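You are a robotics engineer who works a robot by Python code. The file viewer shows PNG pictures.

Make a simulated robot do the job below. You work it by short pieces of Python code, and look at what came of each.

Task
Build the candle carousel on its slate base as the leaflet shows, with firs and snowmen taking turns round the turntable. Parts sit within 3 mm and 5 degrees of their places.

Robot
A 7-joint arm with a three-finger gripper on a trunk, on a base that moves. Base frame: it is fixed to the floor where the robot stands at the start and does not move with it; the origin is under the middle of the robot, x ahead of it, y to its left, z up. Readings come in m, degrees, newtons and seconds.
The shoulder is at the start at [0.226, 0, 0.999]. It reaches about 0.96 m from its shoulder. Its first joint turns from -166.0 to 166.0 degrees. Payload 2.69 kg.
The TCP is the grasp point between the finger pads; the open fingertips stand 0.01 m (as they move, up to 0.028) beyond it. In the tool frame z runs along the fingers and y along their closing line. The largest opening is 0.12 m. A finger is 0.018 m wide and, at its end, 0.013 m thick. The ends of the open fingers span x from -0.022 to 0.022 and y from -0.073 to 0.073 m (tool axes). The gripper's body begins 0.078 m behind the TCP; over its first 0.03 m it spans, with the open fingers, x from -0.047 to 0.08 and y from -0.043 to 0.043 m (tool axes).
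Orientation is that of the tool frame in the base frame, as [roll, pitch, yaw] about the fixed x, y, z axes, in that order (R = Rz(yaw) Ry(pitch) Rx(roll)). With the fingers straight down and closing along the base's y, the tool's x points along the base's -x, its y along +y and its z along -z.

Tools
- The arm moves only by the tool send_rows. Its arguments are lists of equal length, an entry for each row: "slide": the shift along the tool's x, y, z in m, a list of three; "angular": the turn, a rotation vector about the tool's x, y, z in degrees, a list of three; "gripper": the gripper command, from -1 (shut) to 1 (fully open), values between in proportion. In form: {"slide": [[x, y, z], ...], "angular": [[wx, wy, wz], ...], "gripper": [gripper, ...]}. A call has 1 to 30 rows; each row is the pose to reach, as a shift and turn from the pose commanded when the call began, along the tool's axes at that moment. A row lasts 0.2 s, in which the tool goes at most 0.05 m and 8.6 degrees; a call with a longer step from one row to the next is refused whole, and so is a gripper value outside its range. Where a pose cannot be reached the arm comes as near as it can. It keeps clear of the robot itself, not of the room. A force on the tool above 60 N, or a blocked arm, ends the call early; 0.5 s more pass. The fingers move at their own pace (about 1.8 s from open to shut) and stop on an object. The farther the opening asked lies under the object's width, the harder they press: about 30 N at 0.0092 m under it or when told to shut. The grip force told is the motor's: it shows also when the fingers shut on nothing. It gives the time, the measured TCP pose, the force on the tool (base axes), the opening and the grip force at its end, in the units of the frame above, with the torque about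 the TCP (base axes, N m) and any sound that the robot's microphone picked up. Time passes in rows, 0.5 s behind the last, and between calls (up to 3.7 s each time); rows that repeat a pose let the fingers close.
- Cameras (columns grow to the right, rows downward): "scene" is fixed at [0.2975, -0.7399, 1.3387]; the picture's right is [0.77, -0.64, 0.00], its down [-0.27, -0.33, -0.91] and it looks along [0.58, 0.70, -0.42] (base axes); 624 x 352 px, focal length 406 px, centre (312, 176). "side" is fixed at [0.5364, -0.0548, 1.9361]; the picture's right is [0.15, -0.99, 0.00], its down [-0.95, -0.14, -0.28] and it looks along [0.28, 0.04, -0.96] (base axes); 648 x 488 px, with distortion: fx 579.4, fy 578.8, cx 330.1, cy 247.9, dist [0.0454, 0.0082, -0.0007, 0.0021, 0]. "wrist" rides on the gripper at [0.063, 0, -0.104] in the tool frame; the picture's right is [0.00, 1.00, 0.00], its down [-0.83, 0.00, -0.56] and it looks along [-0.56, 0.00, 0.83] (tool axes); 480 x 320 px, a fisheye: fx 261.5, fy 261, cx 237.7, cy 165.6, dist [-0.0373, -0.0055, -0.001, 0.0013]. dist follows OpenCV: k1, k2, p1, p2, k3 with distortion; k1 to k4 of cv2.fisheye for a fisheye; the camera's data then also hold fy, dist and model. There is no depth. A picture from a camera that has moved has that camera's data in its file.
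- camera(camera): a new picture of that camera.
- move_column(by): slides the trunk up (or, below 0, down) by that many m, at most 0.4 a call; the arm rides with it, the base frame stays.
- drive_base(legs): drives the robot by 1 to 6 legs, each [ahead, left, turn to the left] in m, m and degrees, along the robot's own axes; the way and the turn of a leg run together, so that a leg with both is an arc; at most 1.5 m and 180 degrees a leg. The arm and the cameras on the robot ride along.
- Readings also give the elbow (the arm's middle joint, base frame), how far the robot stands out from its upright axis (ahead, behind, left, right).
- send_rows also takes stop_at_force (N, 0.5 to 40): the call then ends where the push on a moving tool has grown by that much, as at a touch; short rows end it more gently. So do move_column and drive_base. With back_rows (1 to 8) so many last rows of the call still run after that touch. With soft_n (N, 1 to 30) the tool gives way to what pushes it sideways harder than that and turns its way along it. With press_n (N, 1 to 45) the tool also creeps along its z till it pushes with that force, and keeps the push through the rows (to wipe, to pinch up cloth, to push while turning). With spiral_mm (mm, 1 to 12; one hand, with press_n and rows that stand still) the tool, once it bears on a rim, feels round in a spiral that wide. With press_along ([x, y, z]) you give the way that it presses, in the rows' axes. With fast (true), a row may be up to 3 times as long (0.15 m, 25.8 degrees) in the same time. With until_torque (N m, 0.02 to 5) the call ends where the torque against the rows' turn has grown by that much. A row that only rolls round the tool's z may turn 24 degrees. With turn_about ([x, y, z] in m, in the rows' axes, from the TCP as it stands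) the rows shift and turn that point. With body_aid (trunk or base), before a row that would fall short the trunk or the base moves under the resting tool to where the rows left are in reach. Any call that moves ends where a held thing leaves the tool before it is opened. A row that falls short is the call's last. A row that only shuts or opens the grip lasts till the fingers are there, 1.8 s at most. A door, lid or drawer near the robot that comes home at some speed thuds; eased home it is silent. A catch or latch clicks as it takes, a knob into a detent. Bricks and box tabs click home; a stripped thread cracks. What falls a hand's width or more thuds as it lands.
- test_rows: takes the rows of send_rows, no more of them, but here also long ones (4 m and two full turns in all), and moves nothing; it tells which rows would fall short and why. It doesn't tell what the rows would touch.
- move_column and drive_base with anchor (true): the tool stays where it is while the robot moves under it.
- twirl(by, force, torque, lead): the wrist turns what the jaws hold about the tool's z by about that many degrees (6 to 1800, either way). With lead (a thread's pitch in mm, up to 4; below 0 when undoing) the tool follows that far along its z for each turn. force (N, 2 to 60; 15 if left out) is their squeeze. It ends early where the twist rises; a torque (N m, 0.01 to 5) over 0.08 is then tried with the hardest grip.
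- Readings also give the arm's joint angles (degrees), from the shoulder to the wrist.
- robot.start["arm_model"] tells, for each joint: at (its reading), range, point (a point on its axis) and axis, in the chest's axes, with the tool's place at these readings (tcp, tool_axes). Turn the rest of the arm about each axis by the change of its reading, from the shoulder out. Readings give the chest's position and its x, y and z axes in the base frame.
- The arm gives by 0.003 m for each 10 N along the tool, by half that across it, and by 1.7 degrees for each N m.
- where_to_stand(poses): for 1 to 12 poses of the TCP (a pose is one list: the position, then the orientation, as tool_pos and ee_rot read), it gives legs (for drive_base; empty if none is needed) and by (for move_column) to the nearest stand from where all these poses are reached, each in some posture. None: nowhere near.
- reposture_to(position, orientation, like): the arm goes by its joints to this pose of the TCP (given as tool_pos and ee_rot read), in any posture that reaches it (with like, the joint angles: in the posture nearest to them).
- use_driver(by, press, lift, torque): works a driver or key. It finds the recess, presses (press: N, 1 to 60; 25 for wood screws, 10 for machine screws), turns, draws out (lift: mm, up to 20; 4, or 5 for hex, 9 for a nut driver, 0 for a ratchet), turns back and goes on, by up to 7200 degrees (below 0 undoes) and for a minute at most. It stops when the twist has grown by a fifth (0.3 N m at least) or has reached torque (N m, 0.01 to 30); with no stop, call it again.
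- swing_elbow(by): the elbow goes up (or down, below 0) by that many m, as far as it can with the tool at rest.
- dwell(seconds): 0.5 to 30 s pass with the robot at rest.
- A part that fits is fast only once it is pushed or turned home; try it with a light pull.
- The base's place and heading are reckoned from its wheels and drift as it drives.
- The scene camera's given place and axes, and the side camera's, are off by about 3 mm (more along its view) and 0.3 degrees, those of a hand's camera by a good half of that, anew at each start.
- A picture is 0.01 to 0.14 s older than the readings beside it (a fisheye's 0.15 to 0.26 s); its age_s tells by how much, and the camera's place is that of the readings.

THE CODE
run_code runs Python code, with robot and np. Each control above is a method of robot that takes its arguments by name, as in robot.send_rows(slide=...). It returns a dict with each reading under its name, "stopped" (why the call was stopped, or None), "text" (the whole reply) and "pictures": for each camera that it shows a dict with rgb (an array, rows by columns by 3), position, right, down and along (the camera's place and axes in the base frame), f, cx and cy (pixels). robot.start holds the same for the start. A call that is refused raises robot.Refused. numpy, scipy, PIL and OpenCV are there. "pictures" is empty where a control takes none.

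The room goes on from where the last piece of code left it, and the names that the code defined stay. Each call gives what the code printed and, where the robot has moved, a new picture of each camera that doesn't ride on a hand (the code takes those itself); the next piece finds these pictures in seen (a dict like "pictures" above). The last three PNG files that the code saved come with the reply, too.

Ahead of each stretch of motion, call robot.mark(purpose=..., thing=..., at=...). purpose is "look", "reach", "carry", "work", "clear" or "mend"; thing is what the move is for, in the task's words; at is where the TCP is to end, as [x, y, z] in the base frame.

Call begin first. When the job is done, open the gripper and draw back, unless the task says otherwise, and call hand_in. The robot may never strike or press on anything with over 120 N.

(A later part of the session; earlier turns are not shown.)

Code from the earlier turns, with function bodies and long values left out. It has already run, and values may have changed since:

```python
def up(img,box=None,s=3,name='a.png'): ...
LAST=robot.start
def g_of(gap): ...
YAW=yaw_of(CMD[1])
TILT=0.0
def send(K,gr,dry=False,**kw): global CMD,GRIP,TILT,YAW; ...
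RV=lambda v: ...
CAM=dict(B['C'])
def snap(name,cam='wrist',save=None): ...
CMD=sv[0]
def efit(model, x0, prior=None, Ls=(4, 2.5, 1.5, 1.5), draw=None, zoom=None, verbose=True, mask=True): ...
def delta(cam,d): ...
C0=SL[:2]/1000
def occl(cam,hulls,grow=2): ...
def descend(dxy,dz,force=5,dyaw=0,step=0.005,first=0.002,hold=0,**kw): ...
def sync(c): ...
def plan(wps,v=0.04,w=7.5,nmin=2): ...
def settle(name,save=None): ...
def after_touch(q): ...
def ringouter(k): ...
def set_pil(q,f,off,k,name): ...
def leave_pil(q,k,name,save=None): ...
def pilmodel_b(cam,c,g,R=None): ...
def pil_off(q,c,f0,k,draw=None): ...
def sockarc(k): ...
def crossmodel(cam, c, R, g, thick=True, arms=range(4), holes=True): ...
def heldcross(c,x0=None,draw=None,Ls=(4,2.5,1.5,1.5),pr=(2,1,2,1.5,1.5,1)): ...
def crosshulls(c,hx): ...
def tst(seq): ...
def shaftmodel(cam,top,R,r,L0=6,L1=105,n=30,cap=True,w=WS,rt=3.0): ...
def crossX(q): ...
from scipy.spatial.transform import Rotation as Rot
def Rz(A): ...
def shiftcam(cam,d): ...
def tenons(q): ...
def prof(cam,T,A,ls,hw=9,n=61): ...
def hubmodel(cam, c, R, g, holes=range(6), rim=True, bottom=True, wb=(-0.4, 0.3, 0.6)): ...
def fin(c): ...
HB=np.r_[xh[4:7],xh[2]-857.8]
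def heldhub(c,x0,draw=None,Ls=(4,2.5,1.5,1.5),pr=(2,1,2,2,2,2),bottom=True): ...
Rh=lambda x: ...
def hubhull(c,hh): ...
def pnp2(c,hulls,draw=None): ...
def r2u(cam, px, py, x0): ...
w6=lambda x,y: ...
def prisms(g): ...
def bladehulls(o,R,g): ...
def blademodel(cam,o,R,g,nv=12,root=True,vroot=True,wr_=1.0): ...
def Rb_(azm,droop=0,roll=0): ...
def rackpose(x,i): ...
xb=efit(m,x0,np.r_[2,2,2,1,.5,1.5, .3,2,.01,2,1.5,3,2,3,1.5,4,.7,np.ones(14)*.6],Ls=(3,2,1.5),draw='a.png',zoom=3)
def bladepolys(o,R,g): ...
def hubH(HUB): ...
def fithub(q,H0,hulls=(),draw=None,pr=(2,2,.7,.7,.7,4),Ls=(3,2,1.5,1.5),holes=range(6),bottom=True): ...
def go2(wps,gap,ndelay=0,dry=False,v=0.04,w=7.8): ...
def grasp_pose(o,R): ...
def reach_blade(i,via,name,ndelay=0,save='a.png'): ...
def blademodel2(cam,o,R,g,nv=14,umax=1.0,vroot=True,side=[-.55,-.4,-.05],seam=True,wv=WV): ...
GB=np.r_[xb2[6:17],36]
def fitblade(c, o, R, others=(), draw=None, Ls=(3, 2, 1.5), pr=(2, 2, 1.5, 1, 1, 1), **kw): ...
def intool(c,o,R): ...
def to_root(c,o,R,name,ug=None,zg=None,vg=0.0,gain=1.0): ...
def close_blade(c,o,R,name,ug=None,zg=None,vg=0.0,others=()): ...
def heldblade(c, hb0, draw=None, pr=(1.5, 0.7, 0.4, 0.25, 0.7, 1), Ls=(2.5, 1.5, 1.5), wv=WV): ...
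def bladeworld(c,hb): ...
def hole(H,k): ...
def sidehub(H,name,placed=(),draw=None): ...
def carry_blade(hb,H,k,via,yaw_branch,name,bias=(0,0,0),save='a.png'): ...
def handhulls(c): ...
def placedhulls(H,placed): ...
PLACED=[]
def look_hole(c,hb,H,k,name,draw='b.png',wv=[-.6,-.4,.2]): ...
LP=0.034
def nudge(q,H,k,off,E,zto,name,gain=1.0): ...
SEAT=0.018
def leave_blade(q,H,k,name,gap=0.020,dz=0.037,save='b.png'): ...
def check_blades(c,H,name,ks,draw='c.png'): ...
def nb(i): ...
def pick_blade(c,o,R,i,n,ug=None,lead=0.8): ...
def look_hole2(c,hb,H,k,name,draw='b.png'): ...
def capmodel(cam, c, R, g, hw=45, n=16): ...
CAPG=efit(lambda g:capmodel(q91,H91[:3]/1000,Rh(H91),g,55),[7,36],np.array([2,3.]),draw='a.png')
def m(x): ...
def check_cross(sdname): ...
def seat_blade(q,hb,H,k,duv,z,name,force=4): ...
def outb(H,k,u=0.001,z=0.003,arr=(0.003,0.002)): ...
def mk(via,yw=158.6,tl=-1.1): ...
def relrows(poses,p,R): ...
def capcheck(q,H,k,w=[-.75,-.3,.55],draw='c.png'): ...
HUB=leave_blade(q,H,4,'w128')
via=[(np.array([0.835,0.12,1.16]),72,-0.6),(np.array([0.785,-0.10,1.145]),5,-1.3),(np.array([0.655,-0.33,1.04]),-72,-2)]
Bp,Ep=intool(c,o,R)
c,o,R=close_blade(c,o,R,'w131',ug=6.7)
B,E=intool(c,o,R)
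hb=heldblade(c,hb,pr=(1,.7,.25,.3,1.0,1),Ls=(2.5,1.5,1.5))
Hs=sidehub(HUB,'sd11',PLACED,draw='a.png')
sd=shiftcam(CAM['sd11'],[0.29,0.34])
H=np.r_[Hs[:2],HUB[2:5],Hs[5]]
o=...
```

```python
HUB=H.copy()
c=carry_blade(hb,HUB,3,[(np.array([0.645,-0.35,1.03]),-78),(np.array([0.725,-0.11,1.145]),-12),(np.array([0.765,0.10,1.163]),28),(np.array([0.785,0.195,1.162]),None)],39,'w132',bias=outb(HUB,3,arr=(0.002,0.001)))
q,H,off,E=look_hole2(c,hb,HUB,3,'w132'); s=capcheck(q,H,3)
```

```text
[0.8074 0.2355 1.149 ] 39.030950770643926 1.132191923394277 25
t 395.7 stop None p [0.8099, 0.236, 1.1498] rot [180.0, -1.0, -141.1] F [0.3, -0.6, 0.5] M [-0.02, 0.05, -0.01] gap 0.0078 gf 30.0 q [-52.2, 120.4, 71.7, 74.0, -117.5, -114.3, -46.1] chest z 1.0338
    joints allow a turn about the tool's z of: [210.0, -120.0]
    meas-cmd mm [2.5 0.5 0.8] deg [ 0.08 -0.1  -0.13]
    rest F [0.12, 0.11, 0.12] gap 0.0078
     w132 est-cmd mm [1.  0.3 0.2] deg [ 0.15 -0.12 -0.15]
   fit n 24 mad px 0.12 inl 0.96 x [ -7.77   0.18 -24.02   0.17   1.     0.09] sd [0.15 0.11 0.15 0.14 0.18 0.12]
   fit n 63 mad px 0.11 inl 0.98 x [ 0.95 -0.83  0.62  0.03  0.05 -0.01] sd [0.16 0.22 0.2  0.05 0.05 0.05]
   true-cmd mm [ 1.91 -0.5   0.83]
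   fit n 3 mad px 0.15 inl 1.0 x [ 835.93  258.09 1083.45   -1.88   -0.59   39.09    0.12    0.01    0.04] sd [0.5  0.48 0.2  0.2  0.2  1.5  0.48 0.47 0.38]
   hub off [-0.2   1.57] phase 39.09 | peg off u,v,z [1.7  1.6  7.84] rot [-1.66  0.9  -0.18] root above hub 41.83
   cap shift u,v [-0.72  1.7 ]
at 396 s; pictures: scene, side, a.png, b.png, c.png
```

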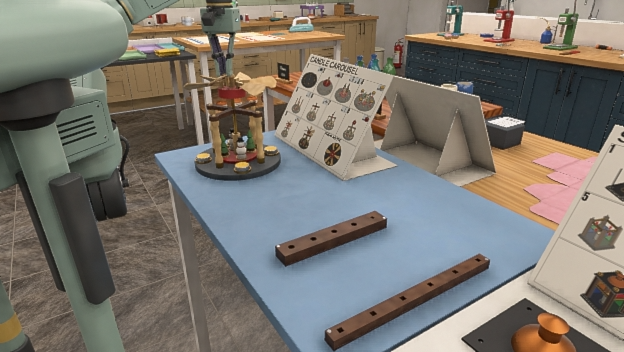

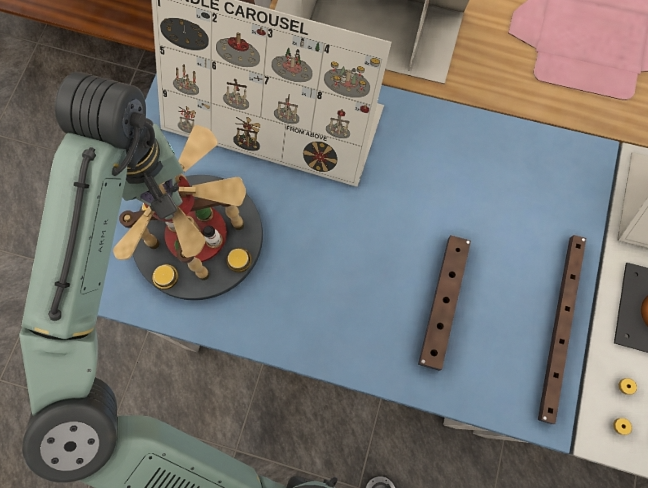

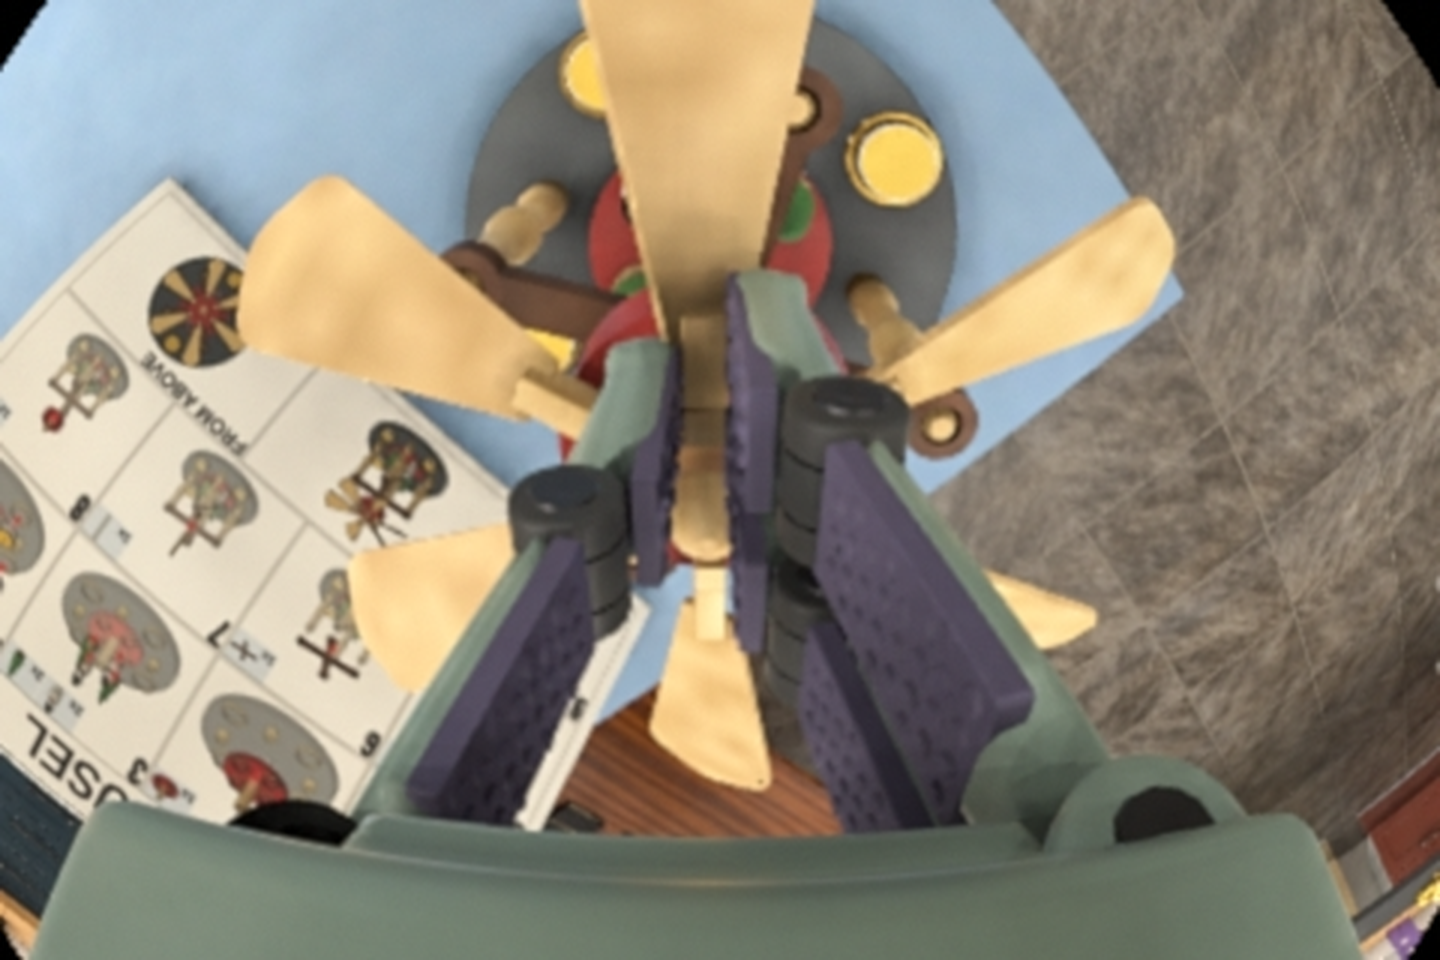

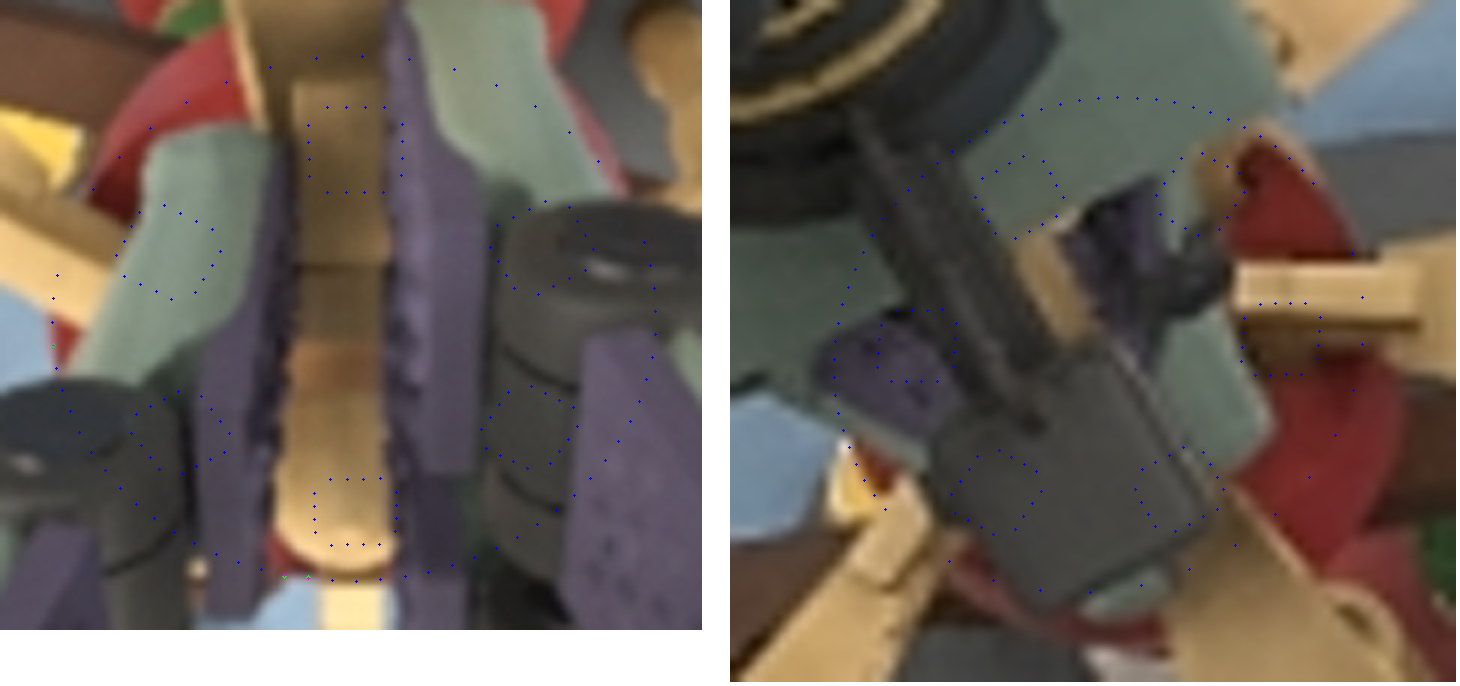

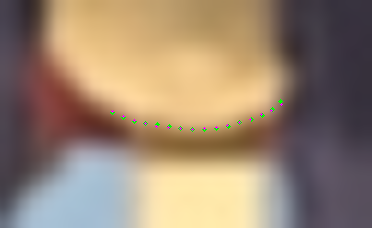

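```python
PIV=10.25
def rblade(H,k,b):
    # b = du,dv,dz,roll,droop,yaw about the middle of the hole's narrow part
    p,Rk=hole(H,k); Rb=Rk@RV(b[3:6]); return p+Rk@np.array([b[0],b[1],b[2]-PIV])/1000+Rb[:,2]*(PIV+18)/1000,Rb
def rotorfit(H0,ks,views,draw=None,droop0=2.3,Ls=(3,2,1.5,1.2),B0=None,prb=(.15,.2,.3,1.5,.8,1.),prH=(1.5,1.5,.3,2,2,2)):
    # views: (cam, extra hulls, kind, prior of its shift)
    n=len(ks); V=[]
    for cam,hl,kind,ps in views:
        own=[bladehulls(*rblade(H0,k,np.r_[0,0,0,0,droop0,0] if B0 is None else B0[i]),GB) for i,k in enumerate(ks)]; g=2 if kind=='w' else 1
        F=fin(H0[:3]/1000); dep=[np.linalg.norm(np.vstack(h).mean(0)-cam['position']) for h in own]
        oh=occl(cam,hl+F+sum(own,[]),g); oc=occl(cam,hl,g) if hl else None
        ob=[occl(cam,hl+F+sum([own[j] for j in range(n) if j!=i and (kind=='c')],[]),g) for i in range(n)]
        V.append((cam,oh,oc,ob,kind))
    def unpack(x): 
        B=x[7:7+6*n].reshape(n,6).copy(); B[:,4]+=x[6]; return x[:6],B,x[7+6*n:].reshape(-1,3)
    def m(x):
        H,B,D=unpack(x); L=[]
        for (cam,oh,oc,ob,kind),d in zip(V,D):
            a=delta(cam,np.r_[d,0,0,0]) if kind=='w' else shiftcam(cam,d[:2]*0.5)
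            if kind!='c': L+=hubmodel(dict(a,occ=oh),H[:3]/1000,Rh(H),HB,holes=[k for k in range(6) if k not in ks],wb=(-.3,.5,.5),bottom=False)
            if kind=='w': L+=[(a_,b_,[-.75,-.3,.55]) for a_,b_,_ in capmodel(dict(a,occ=oc),H[:3]/1000,Rh(H),CAPG,35)]
            for i,k in enumerate(ks):
                o,R=rblade(H,k,B[i]); ai=dict(a,occ=ob[i])
                L+=blademodel(ai,o,R,GB,root=(kind!='c'),vroot=False,wr_=0.5)
        return L
    x0=np.r_[H0,droop0,np.zeros(6*n) if B0 is None else (B0-np.r_[0,0,0,0,droop0,0]).ravel(),np.zeros(3*len(V))]
    pr=np.r_[prH,2,np.tile(prb,n),np.concatenate([[v[3]]*3 for v in views])]
    x=efit(m,x0,pr,Ls=Ls,draw=draw,verbose=False); H,B,D=unpack(x)
    print('hub off',np.round(H[:2]-C0*1000,2),'z',round(H[2],2),'tilt',np.round(H[3:5],2),'phase',round(H[5],2),'shifts',np.round(D,2).tolist())
    for k,b in zip(ks,B): print('  blade',k,np.round(b,2))
    return H,B,D
H0=np.r_[H[:3],-0.7,1.2,H[5]]
sd11=shiftcam(CAM['sd11'],[0.29,0.34])
Hn,Bn,Dn=rotorfit(H0,PLACED,[(q,bladehulls(*bladeworld(q,hb),GB),'w',0.5),(CAM['w128'],[],'w',0.5),(sd11,[],'s',0.3)],draw='a.png')
qq=delta(q,np.r_[Dn[0],0,0,0]); o,R=bladeworld(qq,hb); p,Rk=hole(Hn,3); off2=Rk.T@(o-R[:,2]*LP-p)*1000; E2=np.degrees(Rot.from_matrix(Rk.T@R).as_rotvec()); print(np.round(off2,2),np.round(E2,2))
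```

```text
hub off [-0.13  1.3 ] z 1083.86 tilt [-0.73  1.23] phase 38.88 shifts [[0.29, 0.08, -0.59], [-0.17, -0.03, 0.15], [0.01, -0.06, 0.0]]
  blade 2 [-0.05  0.03 -0.05 -0.26  2.57  0.24]
  blade 1 [ 0.05 -0.05  0.24 -0.43  2.49 -0.09]
  blade 0 [ 0.02  0.04  0.13 -0.21  2.36 -0.29]
  blade 5 [-0.18  0.04  0.03  0.5   2.19 -0.44]
  blade 4 [-0.04  0.03 -0.02 -0.27  2.95 -0.1 ]
[1.38 1.29 6.56] [0.37 1.6  0.03]
at 396 s; pictures: a.png
```

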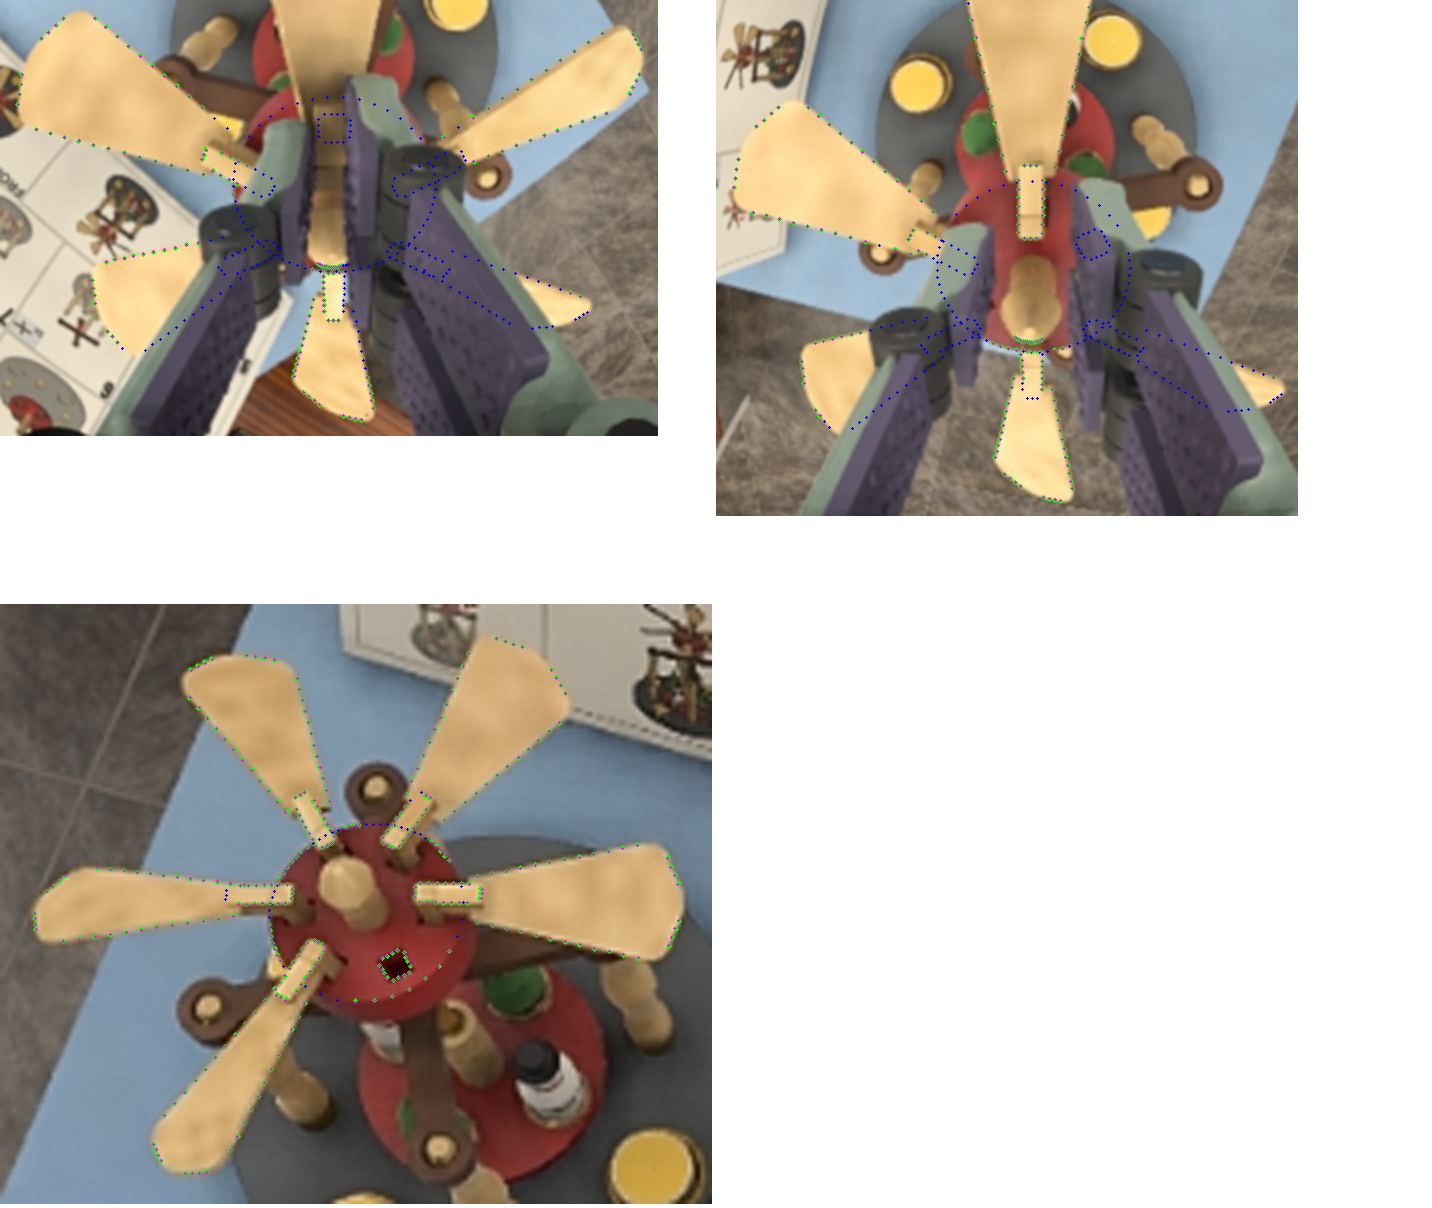

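```python
def look3(c,hb,H,B,k,name,draw='b.png',extra=()):
    h2=heldblade(c,hb,wv=[-.6,-.4,.2],pr=(1,.5,.15,.15,.2,1))
    if np.abs(h2-hb).max()>0.6: print('   !! blade moved in the hand',np.round(h2-hb,2))
    bh=bladehulls(*bladeworld(c,hb),GB); q=pnp2(c,hubH(H)+bh+placedhulls(H,PLACED)); bh=bladehulls(*bladeworld(q,hb),GB)
    sd=shiftcam(snap('s'+name,'side'),[0.29,0.34])
    H,B,D=rotorfit(H,PLACED,[(q,bh,'w',0.5),(sd,bh+handhulls(q),'s',0.2)]+list(extra),draw=draw,B0=B,droop0=2.5,prb=(.1,.1,.15,.4,.3,.4),prH=(1,1,.2,1,1,2))
    q=delta(q,np.r_[D[0],0,0,0]); CAM[name]=q
    o,R=bladeworld(q,hb); p,Rk=hole(H,k); off=Rk.T@(o-R[:,2]*LP-p)*1000; E=np.degrees(Rot.from_matrix(Rk.T@R).as_rotvec())
    print('   peg off u,v,z',np.round(off,2),'rot',np.round(E,2),'root u,v,z',np.round(Rk.T@(o-p)*1000,2))
    return q,H,B,off,E
HUB=Hn.copy(); BL=Bn.copy()
c=nudge(q,HUB,3,off2-[0,0.3,0],E2*0,2.0,'w133',gain=0.85)
q,H,B,off,E=look3(c,hb,HUB,BL,3,'w133')
```

```text
t 397.4 stop None p [0.8093, 0.2361, 1.1433] rot [-180.0, -1.0, -141.2] F [-0.4, 0.5, 0.0] M [0.01, -0.03, 0.03] gap 0.0078 gf 29.7 q [-52.5, 119.8, 71.7, 74.8, -117.2, -113.9, -46.3] chest z 1.0338
    joints allow a turn about the tool's z of: [220.0, -120.0]
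    meas-cmd mm [-0.4 -0.3 -2. ] deg [ 0.08 -0.1  -0.23]
    rest F [-0.03, 0.07, -0.26] gap 0.0078
     w133 est-cmd mm [-1.   0.1 -1.3] deg [ 0.09 -0.1  -0.15]
   fit n 23 mad px 0.11 inl 0.96 x [ -7.87   0.18 -24.01   0.17   1.02   0.1 ] sd [0.18 0.12 0.15 0.14 0.19 0.12]
   fit n 66 mad px 0.11 inl 0.97 x [ 0.85  0.11  0.35  0.05  0.08 -0.03] sd [0.16 0.19 0.19 0.05 0.05 0.05]
   true-cmd mm [-0.15  0.19 -0.99]
hub off [-0.02  1.12] z 1084.02 tilt [-0.78  1.35] phase 38.84 shifts [[0.39, -0.03, -0.37], [0.02, -0.07, 0.0]]
  blade 2 [-0.01  0.01  0.01 -0.24  2.63  0.28]
  blade 1 [ 0.04 -0.04  0.22 -0.29  2.71  0.17]
  blade 0 [-0.   -0.02  0.15 -0.49  2.35 -0.24]
  blade 5 [-0.19  0.06  0.04  0.46  2.3  -0.41]
  blade 4 [-0.1   0.03  0.   -0.11  2.91 -0.22]
   peg off u,v,z [0.22 0.19 1.01] rot [0.41 1.65 0.06] root u,v,z [ 1.19 -0.05 34.99]
at 398 s; pictures: scene, side, b.png
```

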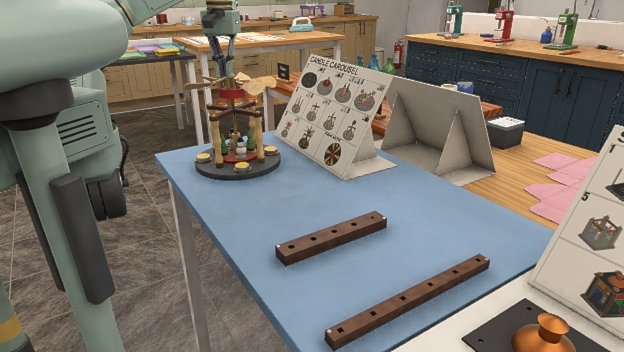

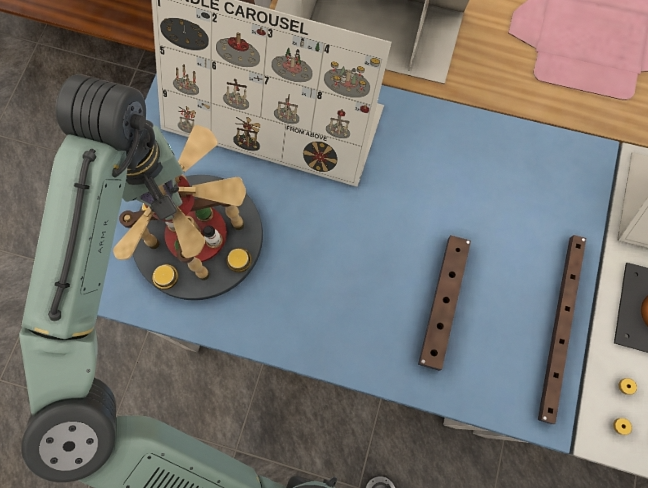

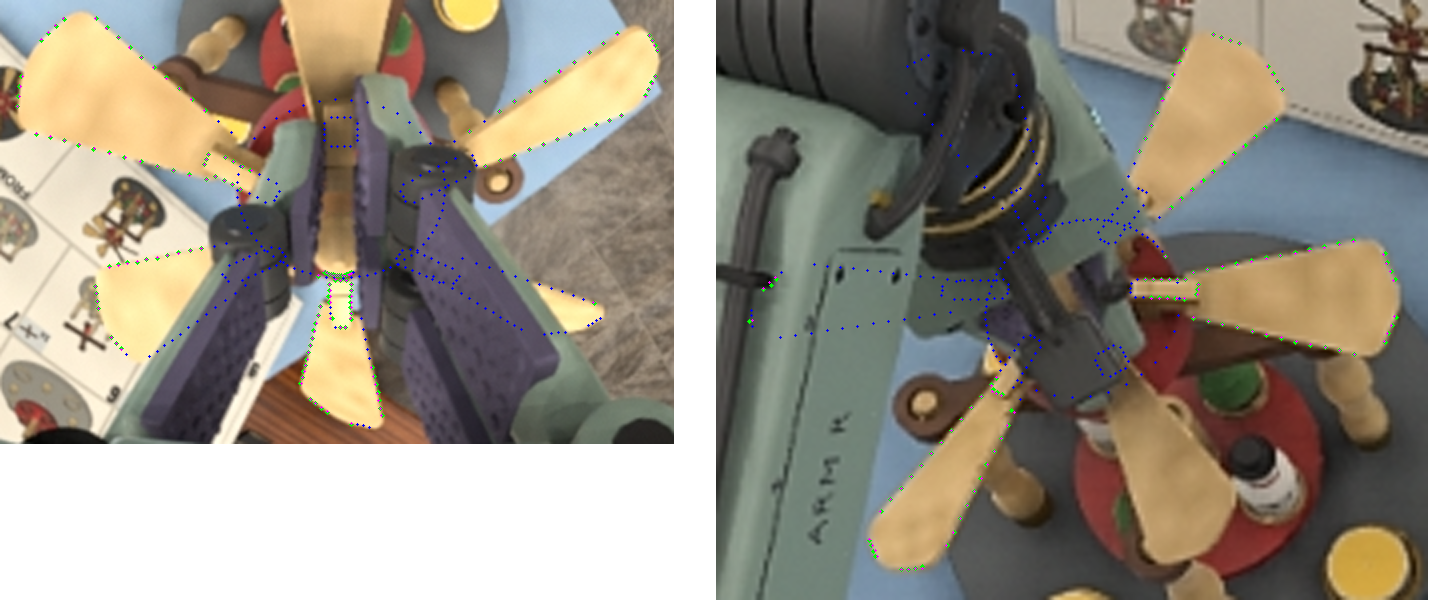

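```python
p,Rk=hole(H,3); sync(q); d=Rk@np.array([-0.5,0.3,0])/1000
descend(d[:2],(off[2]+16+4)/1000,force=4,step=0.0018,first=0.0003)
c=settle('w134',save='a.png'); q,H,B,off,E=look3(c,hb,H,BL,3,'w134')
```

```text
t 400.9 stop None p [0.8101, 0.2359, 1.1239] rot [-180.0, -1.0, -141.2] F [-1.0, -0.5, 1.9] M [0.02, 0.01, -0.02] gap 0.0078 gf 29.6 q [-53.4, 117.9, 71.8, 78.0, -116.3, -112.3, -47.6] chest z 1.0339
    joints allow a turn about the tool's z of: [220.0, -120.0]
    meas-cmd mm [-0.4 -0.7  1. ] deg [ 0.08 -0.1  -0.23]
    rest F [-0.12, 0.03, 1.97] gap 0.0078
     w134 est-cmd mm [-0.8 -0.   0.6] deg [ 0.05 -0.13 -0.17]
   fit n 23 mad px 0.11 inl 0.96 x [ -7.81   0.21 -24.02   0.19   1.05   0.08] sd [0.15 0.12 0.15 0.14 0.19 0.13]
   fit n 64 mad px 0.16 inl 0.97 x [ 0.26  0.04  0.31  0.05  0.08 -0.02] sd [0.14 0.17 0.18 0.05 0.05 0.06]
   true-cmd mm [-0.49 -0.    0.94]
hub off [-0.84 -0.63] z 1084.01 tilt [ 0.34 -0.85] phase 39.2 shifts [[0.22, -0.46, 0.38], [0.14, 0.01, 0.0]]
  blade 2 [-0.02 -0.05  0.08 -0.29  2.4   0.24]
  blade 1 [ 0.04 -0.04  0.22 -0.43  2.53  0.11]
  blade 0 [-0.01  0.04  0.09 -0.41  2.37 -0.38]
  blade 5 [-0.13  0.08  0.12  0.34  2.15 -0.33]
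  blade 4 [-0.06  0.05  0.03 -0.13  2.8  -0.19]
   peg off u,v,z [ -1.28  -0.35 -17.58] rot [-0.05 -0.77 -0.29] root u,v,z [-1.74 -0.31 16.42]
at 401 s; pictures: scene, side, a.png, b.png
```

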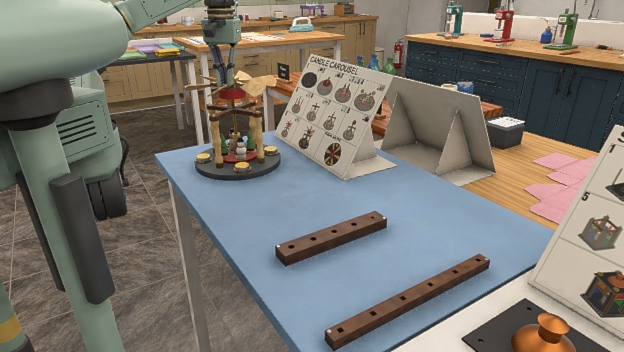

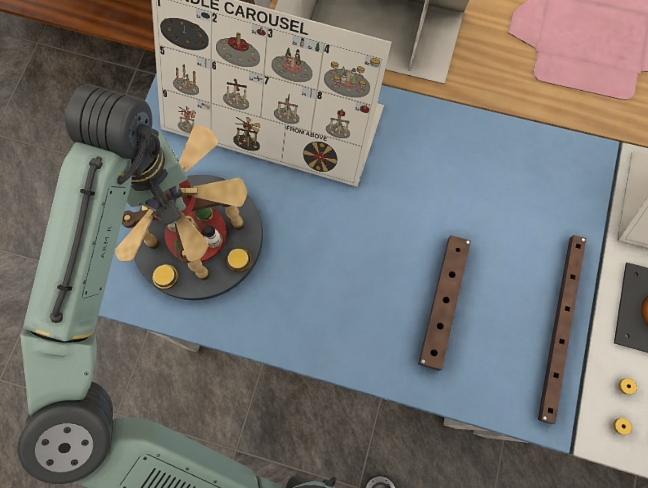

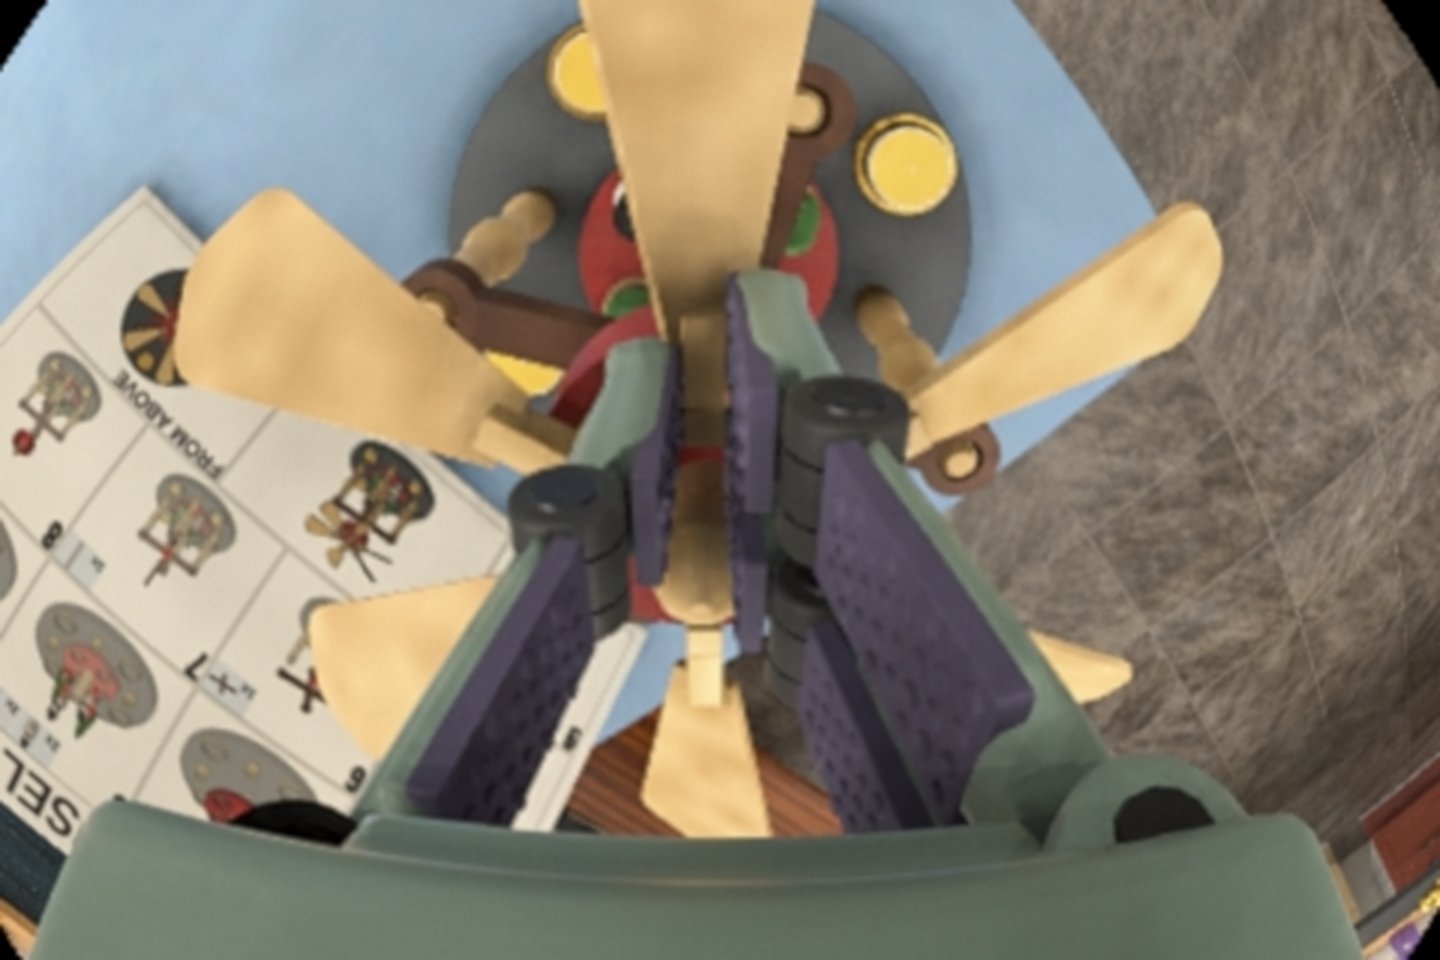

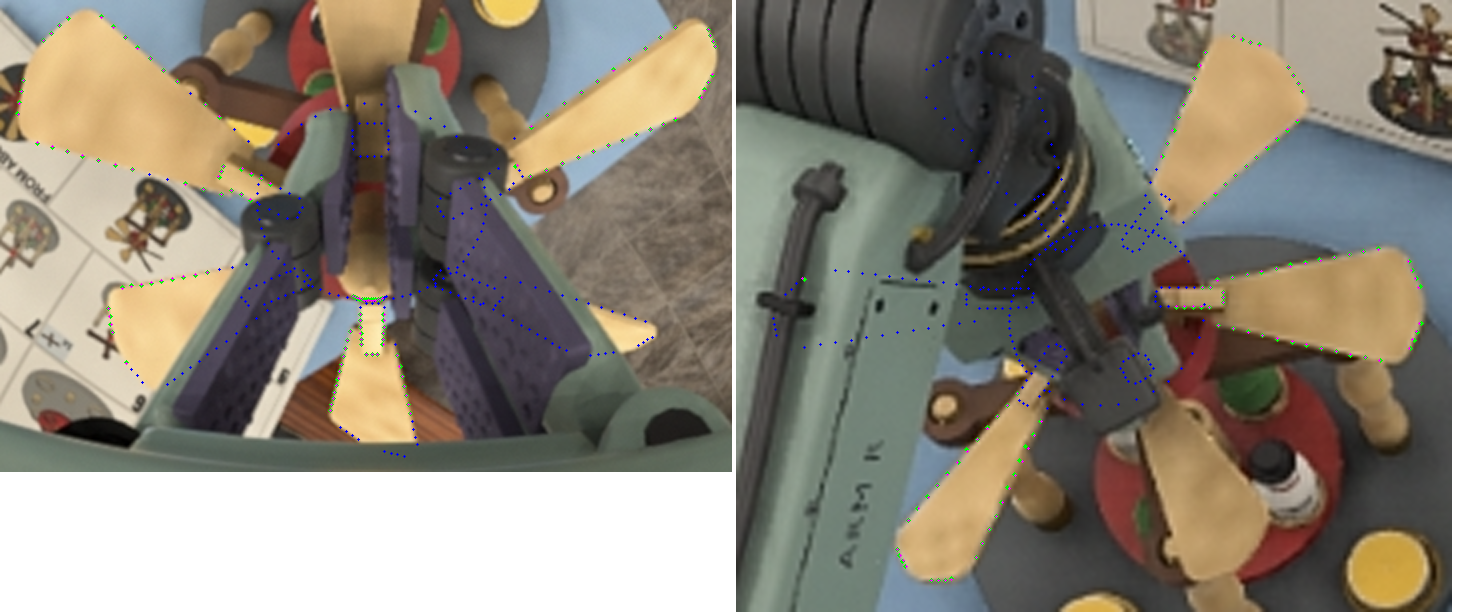

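```python
after_touch(q); u=hole(H,3)[1][:,0]*[1,1,0]
p0=CMD[0].copy(); pe=p0+u*0.002+[0,0,0.038]
robot.mark(purpose='clear',thing='blade',at=list(np.round(pe,3)))
K=np.array([np.r_[p0+u*a+[0,0,z],YAW,TILT] for a,z in((0,0),(0.0003,0.003),(0.001,0.010),(0.0016,0.020),(0.002,0.031),(0.002,0.0365),(0.002,0.038))])
send(K,[g_of(0.0112)]*4+[g_of(0.022)]*3)
c=settle('w135',save='a.png'); PLACED.append(3); BL=np.vstack([BL,[0,0,0,0,2.5,0]])
H0=np.r_[C0*1000+[-0.4,0.3],H[2],0,0,H[5]]
q=pnp2(c,hubH(H0)+placedhulls(H0,PLACED)); sd=shiftcam(snap('sw135','side'),[0.29,0.34])
Hn,Bn,Dn=rotorfit(H0,PLACED,[(q,[],'w',0.5),(sd,handhulls(q),'s',0.2)],draw='b.png',Ls=(5,3,2,1.5,1.2),B0=BL,droop0=2.5,prb=(.15,.2,1.0,1.5,.8,1.),prH=(1.5,1.5,.3,2,2,4))
```

```text
t 403.2 stop None p [0.8086, 0.235, 1.1618] rot [-180.0, -1.0, -141.2] F [-0.6, -0.1, -0.1] M [0.01, -0.01, -0.02] gap 0.0212 gf 0.2 q [-51.4, 121.2, 71.1, 72.0, -117.5, -115.7, -45.5] chest z 1.0334
    joints allow a turn about the tool's z of: [210.0, -120.0]
    meas-cmd mm [-0.1  0.1  1.5] deg [ 0.08 -0.1  -0.23]
    rest F [-0.01, -0.25, 0.05] gap 0.0217
     w135 est-cmd mm [-0.2  0.6  1.6] deg [ 0.09 -0.1  -0.23]
   fit n 65 mad px 0.14 inl 1.0 x [ 0.19 -0.28  0.04  0.01  0.    0.06] sd [0.18 0.2  0.21 0.05 0.05 0.05]
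   true-cmd mm [-0.01  0.3   1.62]
hub off [-0.18 -0.  ] z 1084.22 tilt [-0.23  0.15] phase 39.16 shifts [[0.25, -0.14, 0.1], [0.04, -0.05, 0.0]]
  blade 2 [0.02 0.14 0.07 0.12 2.64 0.23]
  blade 1 [ 0.01 -0.06 -0.47 -0.2   3.03 -0.59]
  blade 0 [-0.04 -0.04  0.12 -0.64  2.26 -0.03]
  blade 5 [-0.18  0.07  0.35  0.77  2.34 -0.29]
  blade 4 [-0.14  0.06  0.32  0.1   2.85 -0.12]
  blade 3 [-0.02 -0.06  0.38 -0.51  3.22  0.04]
at 404 s; pictures: scene, side, a.png, b.png
```

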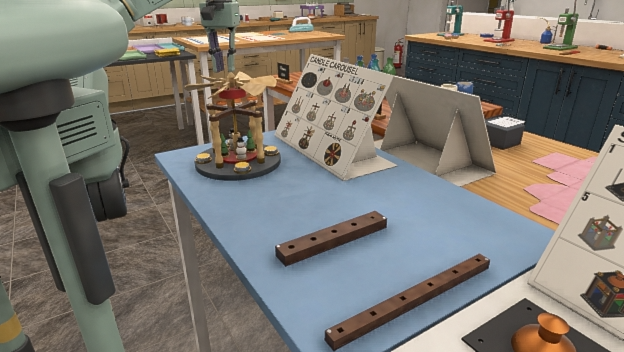

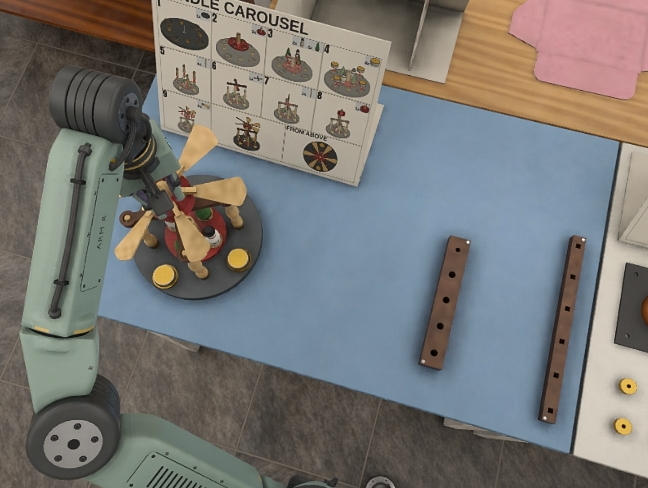

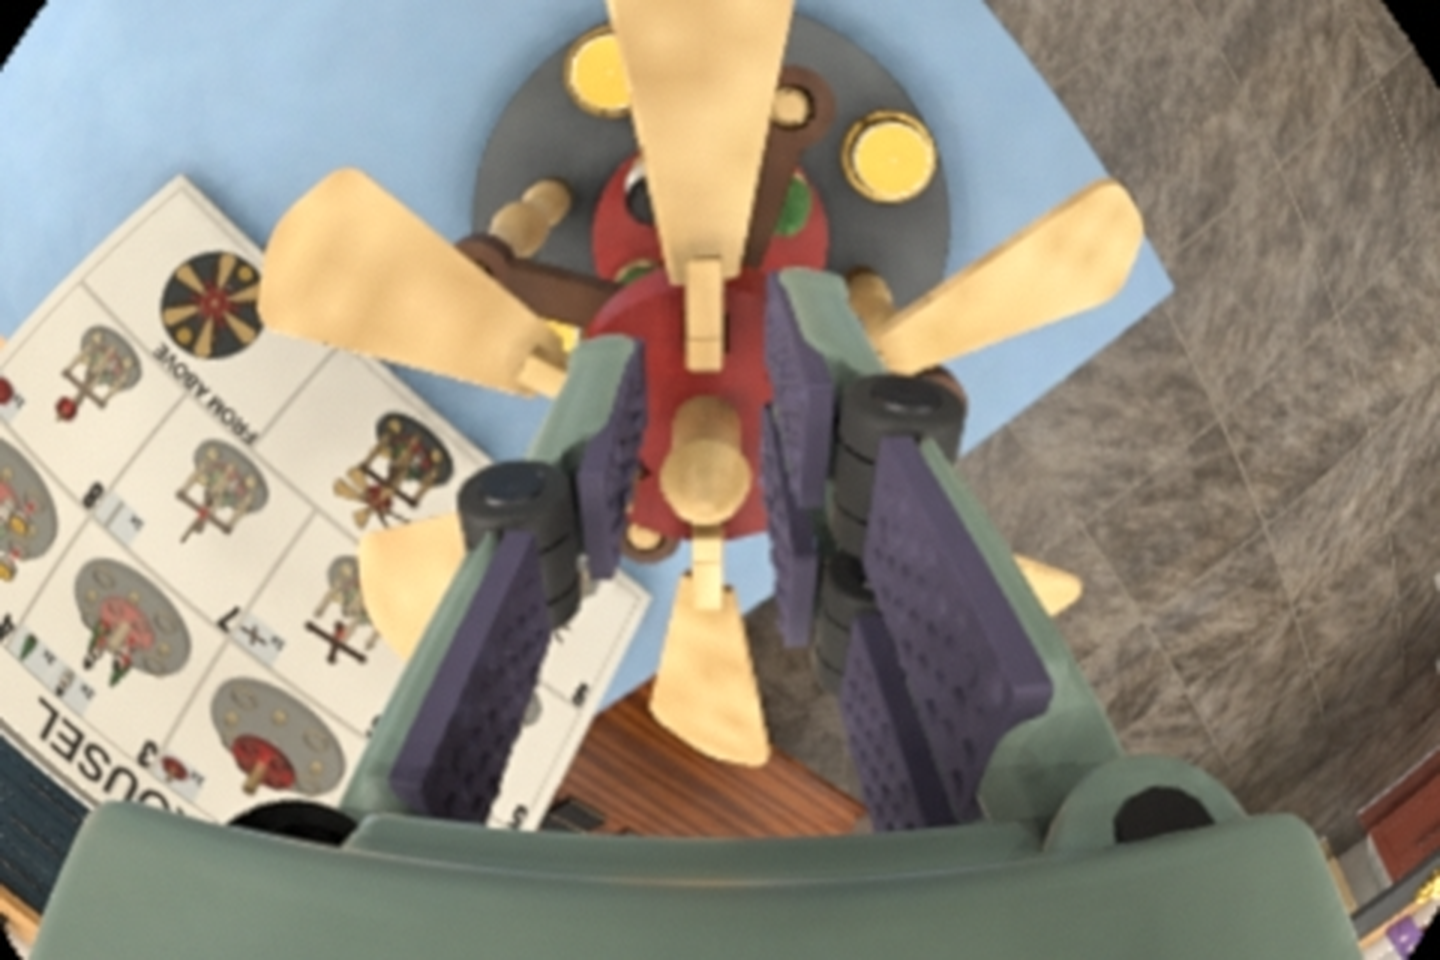

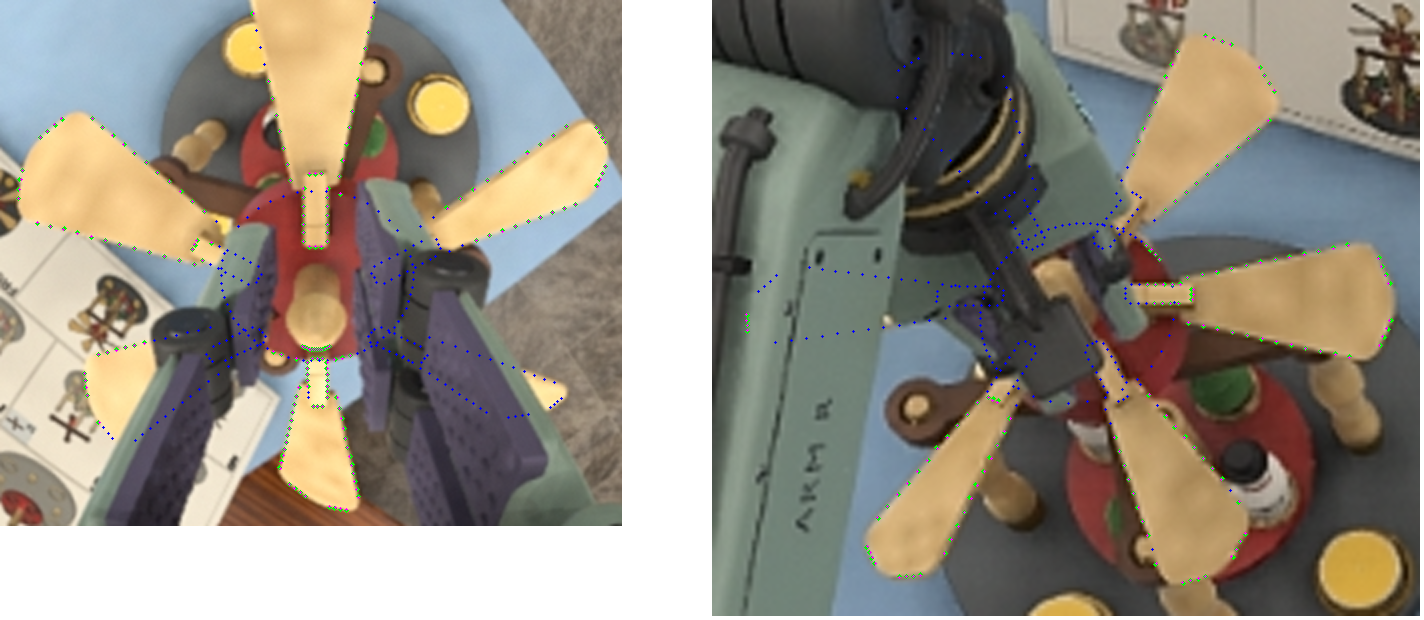

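```python
HUB=Hn.copy(); BL=Bn.copy()
for wps in ([(np.array([0.77,0.215,1.168]),36,0),(np.array([0.62,0.14,1.17]),28,0)],[(np.array([0.77,0.215,1.168]),36,-1),(np.array([0.62,0.14,1.19]),28,-12)]):
    print(go2(wps,0.12,dry=True), len(plan(wps,0.04,7.8)))
print(LAST['text'])
```

```text
would fall short: row 5, 6, 7, 8 (row 5: the arm would meet the robot's body; short by 0.037 m and 2.0 degrees; another posture of the arm reaches the last pose; with body_aid the robot looks for a place from which the rows are in reach) 8
would fall short: row 6, 7, 8 (row 6: the arm would meet the robot's body; short by 0.016 m and 1.0 degrees; another posture of the arm reaches the last pose; with body_aid the robot looks for a place from which the rows are in reach) 8
clock: 403.7
tool_pos: [0.8087, 0.2351, 1.1617]
ee_rot: [-180.0, -1.0, -141.2]
contact_force: [0.1, 0.3, 0.6]
mean force: [-0.01, -0.25, 0.05]
moment: [0.02, 0.0, -0.01]
finger_gap: 0.0217
grip_force: 0.0
joint angles: [-51.4, 121.2, 71.2, 72.0, -117.5, -115.7, -45.5]
elbow: [0.4916, 0.2407, 1.2291]
trunk travel left (down, up): [-0.611, 0.002]
robot x, y, heading: [0.1886, -0.1413, 25.6]
stands out: [0.779, 0.306, 0.306, 0.306]
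chest position: [0.3, -0.0888, 1.0334]
chest axes: [[0.9023, 0.4312, 0.0], [-0.4312, 0.9023, 0.0], [0.0, 0.0, 1.0]]
at 404 s; pictures: scene, side
```

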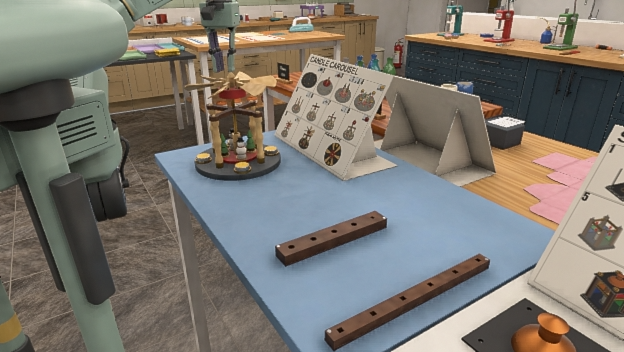

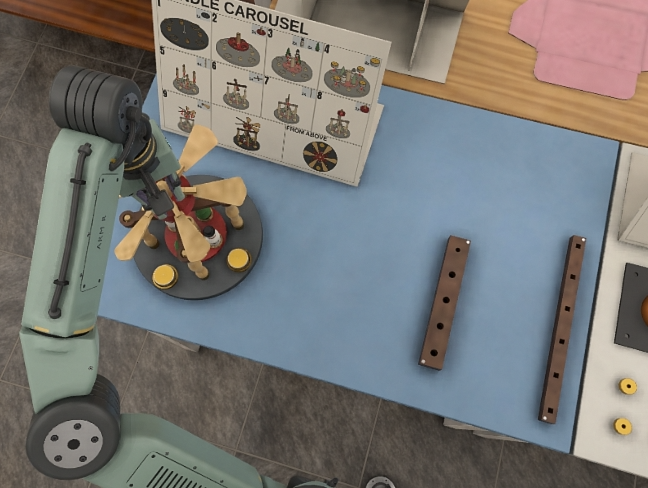

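```python
for e in [((0.64,0.20,1.20),20,-20),((0.62,0.22,1.20),15,-25),((0.60,0.22,1.20),15,-30),((0.63,0.16,1.22),25,-30),((0.60,0.27,1.18),5,-20),((0.62,0.26,1.17),10,-10)]:
    wps=[(np.array([0.775,0.228,1.168]),36,-3),(np.array(e[0]),e[1],e[2])]
    print(e,go2(wps,0.12,dry=True), len(plan(wps,0.04,7.8)))
```

```text
((0.64, 0.2, 1.2), 20, -20) every row is in reach 7
((0.62, 0.22, 1.2), 15, -25) every row is in reach 8
((0.6, 0.22, 1.2), 15, -30) every row is in reach 9
((0.63, 0.16, 1.22), 25, -30) every row is in reach 8
((0.6, 0.27, 1.18), 5, -20) every row is in reach 9
((0.62, 0.26, 1.17), 10, -10) every row is in reach 8
at 404 s; pictures: scene, side
```

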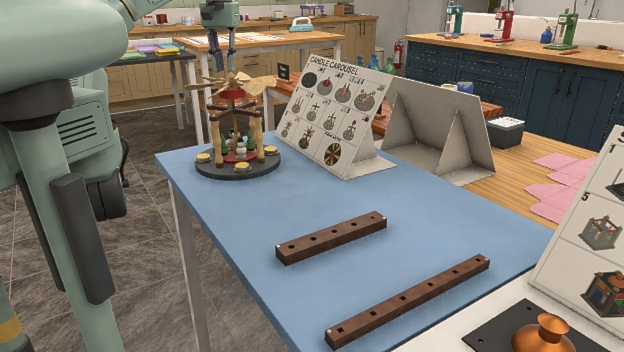

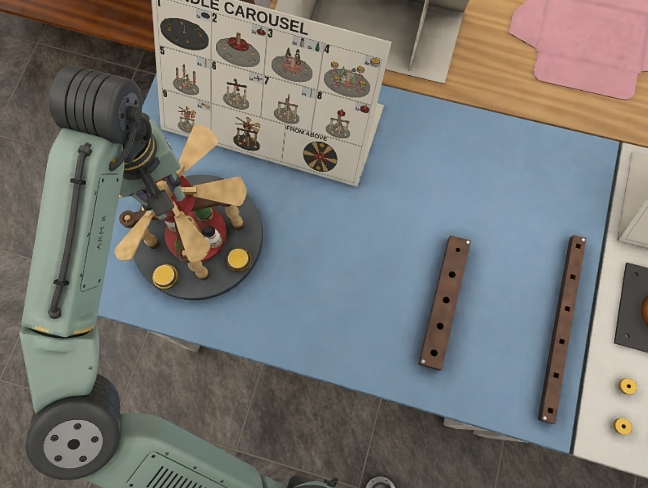

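```python
wps=[(np.array([0.775,0.232,1.169]),35,-3),(np.array([0.61,0.24,1.19]),8,-20)]
tx=go2(wps,0.12,dry=True); assert 'every' in tx,tx
robot.mark(purpose='clear',thing='candle carousel',at=[0.61,0.24,1.19])
go2(wps,0.12)
r=robot.dwell(seconds=1.0); LAST=r; print(r['finger_gap'])
c=snap('w136',save='a.png'); sd=snap('sd12','side'); sc=snap('sc12','scene')
up(sd['rgb'],(70,110,290,320),6,'b.png'); up(sc['rgb'],(170,55,310,190),10,'c.png')
```

```text
t 405.6 stop None p [0.6092, 0.2416, 1.1903] rot [180.0, 20.0, -172.1] F [-0.5, -0.7, -0.7] M [-0.03, 0.02, 0.02] gap 0.12 gf 0.0 q [-92.7, 109.8, 40.5, 106.4, -123.9, -107.1, -16.0] chest z 1.0335
    joints allow a turn about the tool's z of: [190.0, -10.0]
    meas-cmd mm [-0.8  1.6  0.3] deg [ 0.  -0.  -0.1]
0.12
     w136 est-cmd mm [-0.1  1.1  0.3] deg [0.04 0.12 0.06]
at 407 s; pictures: scene, side, a.png, b.png, c.png
```

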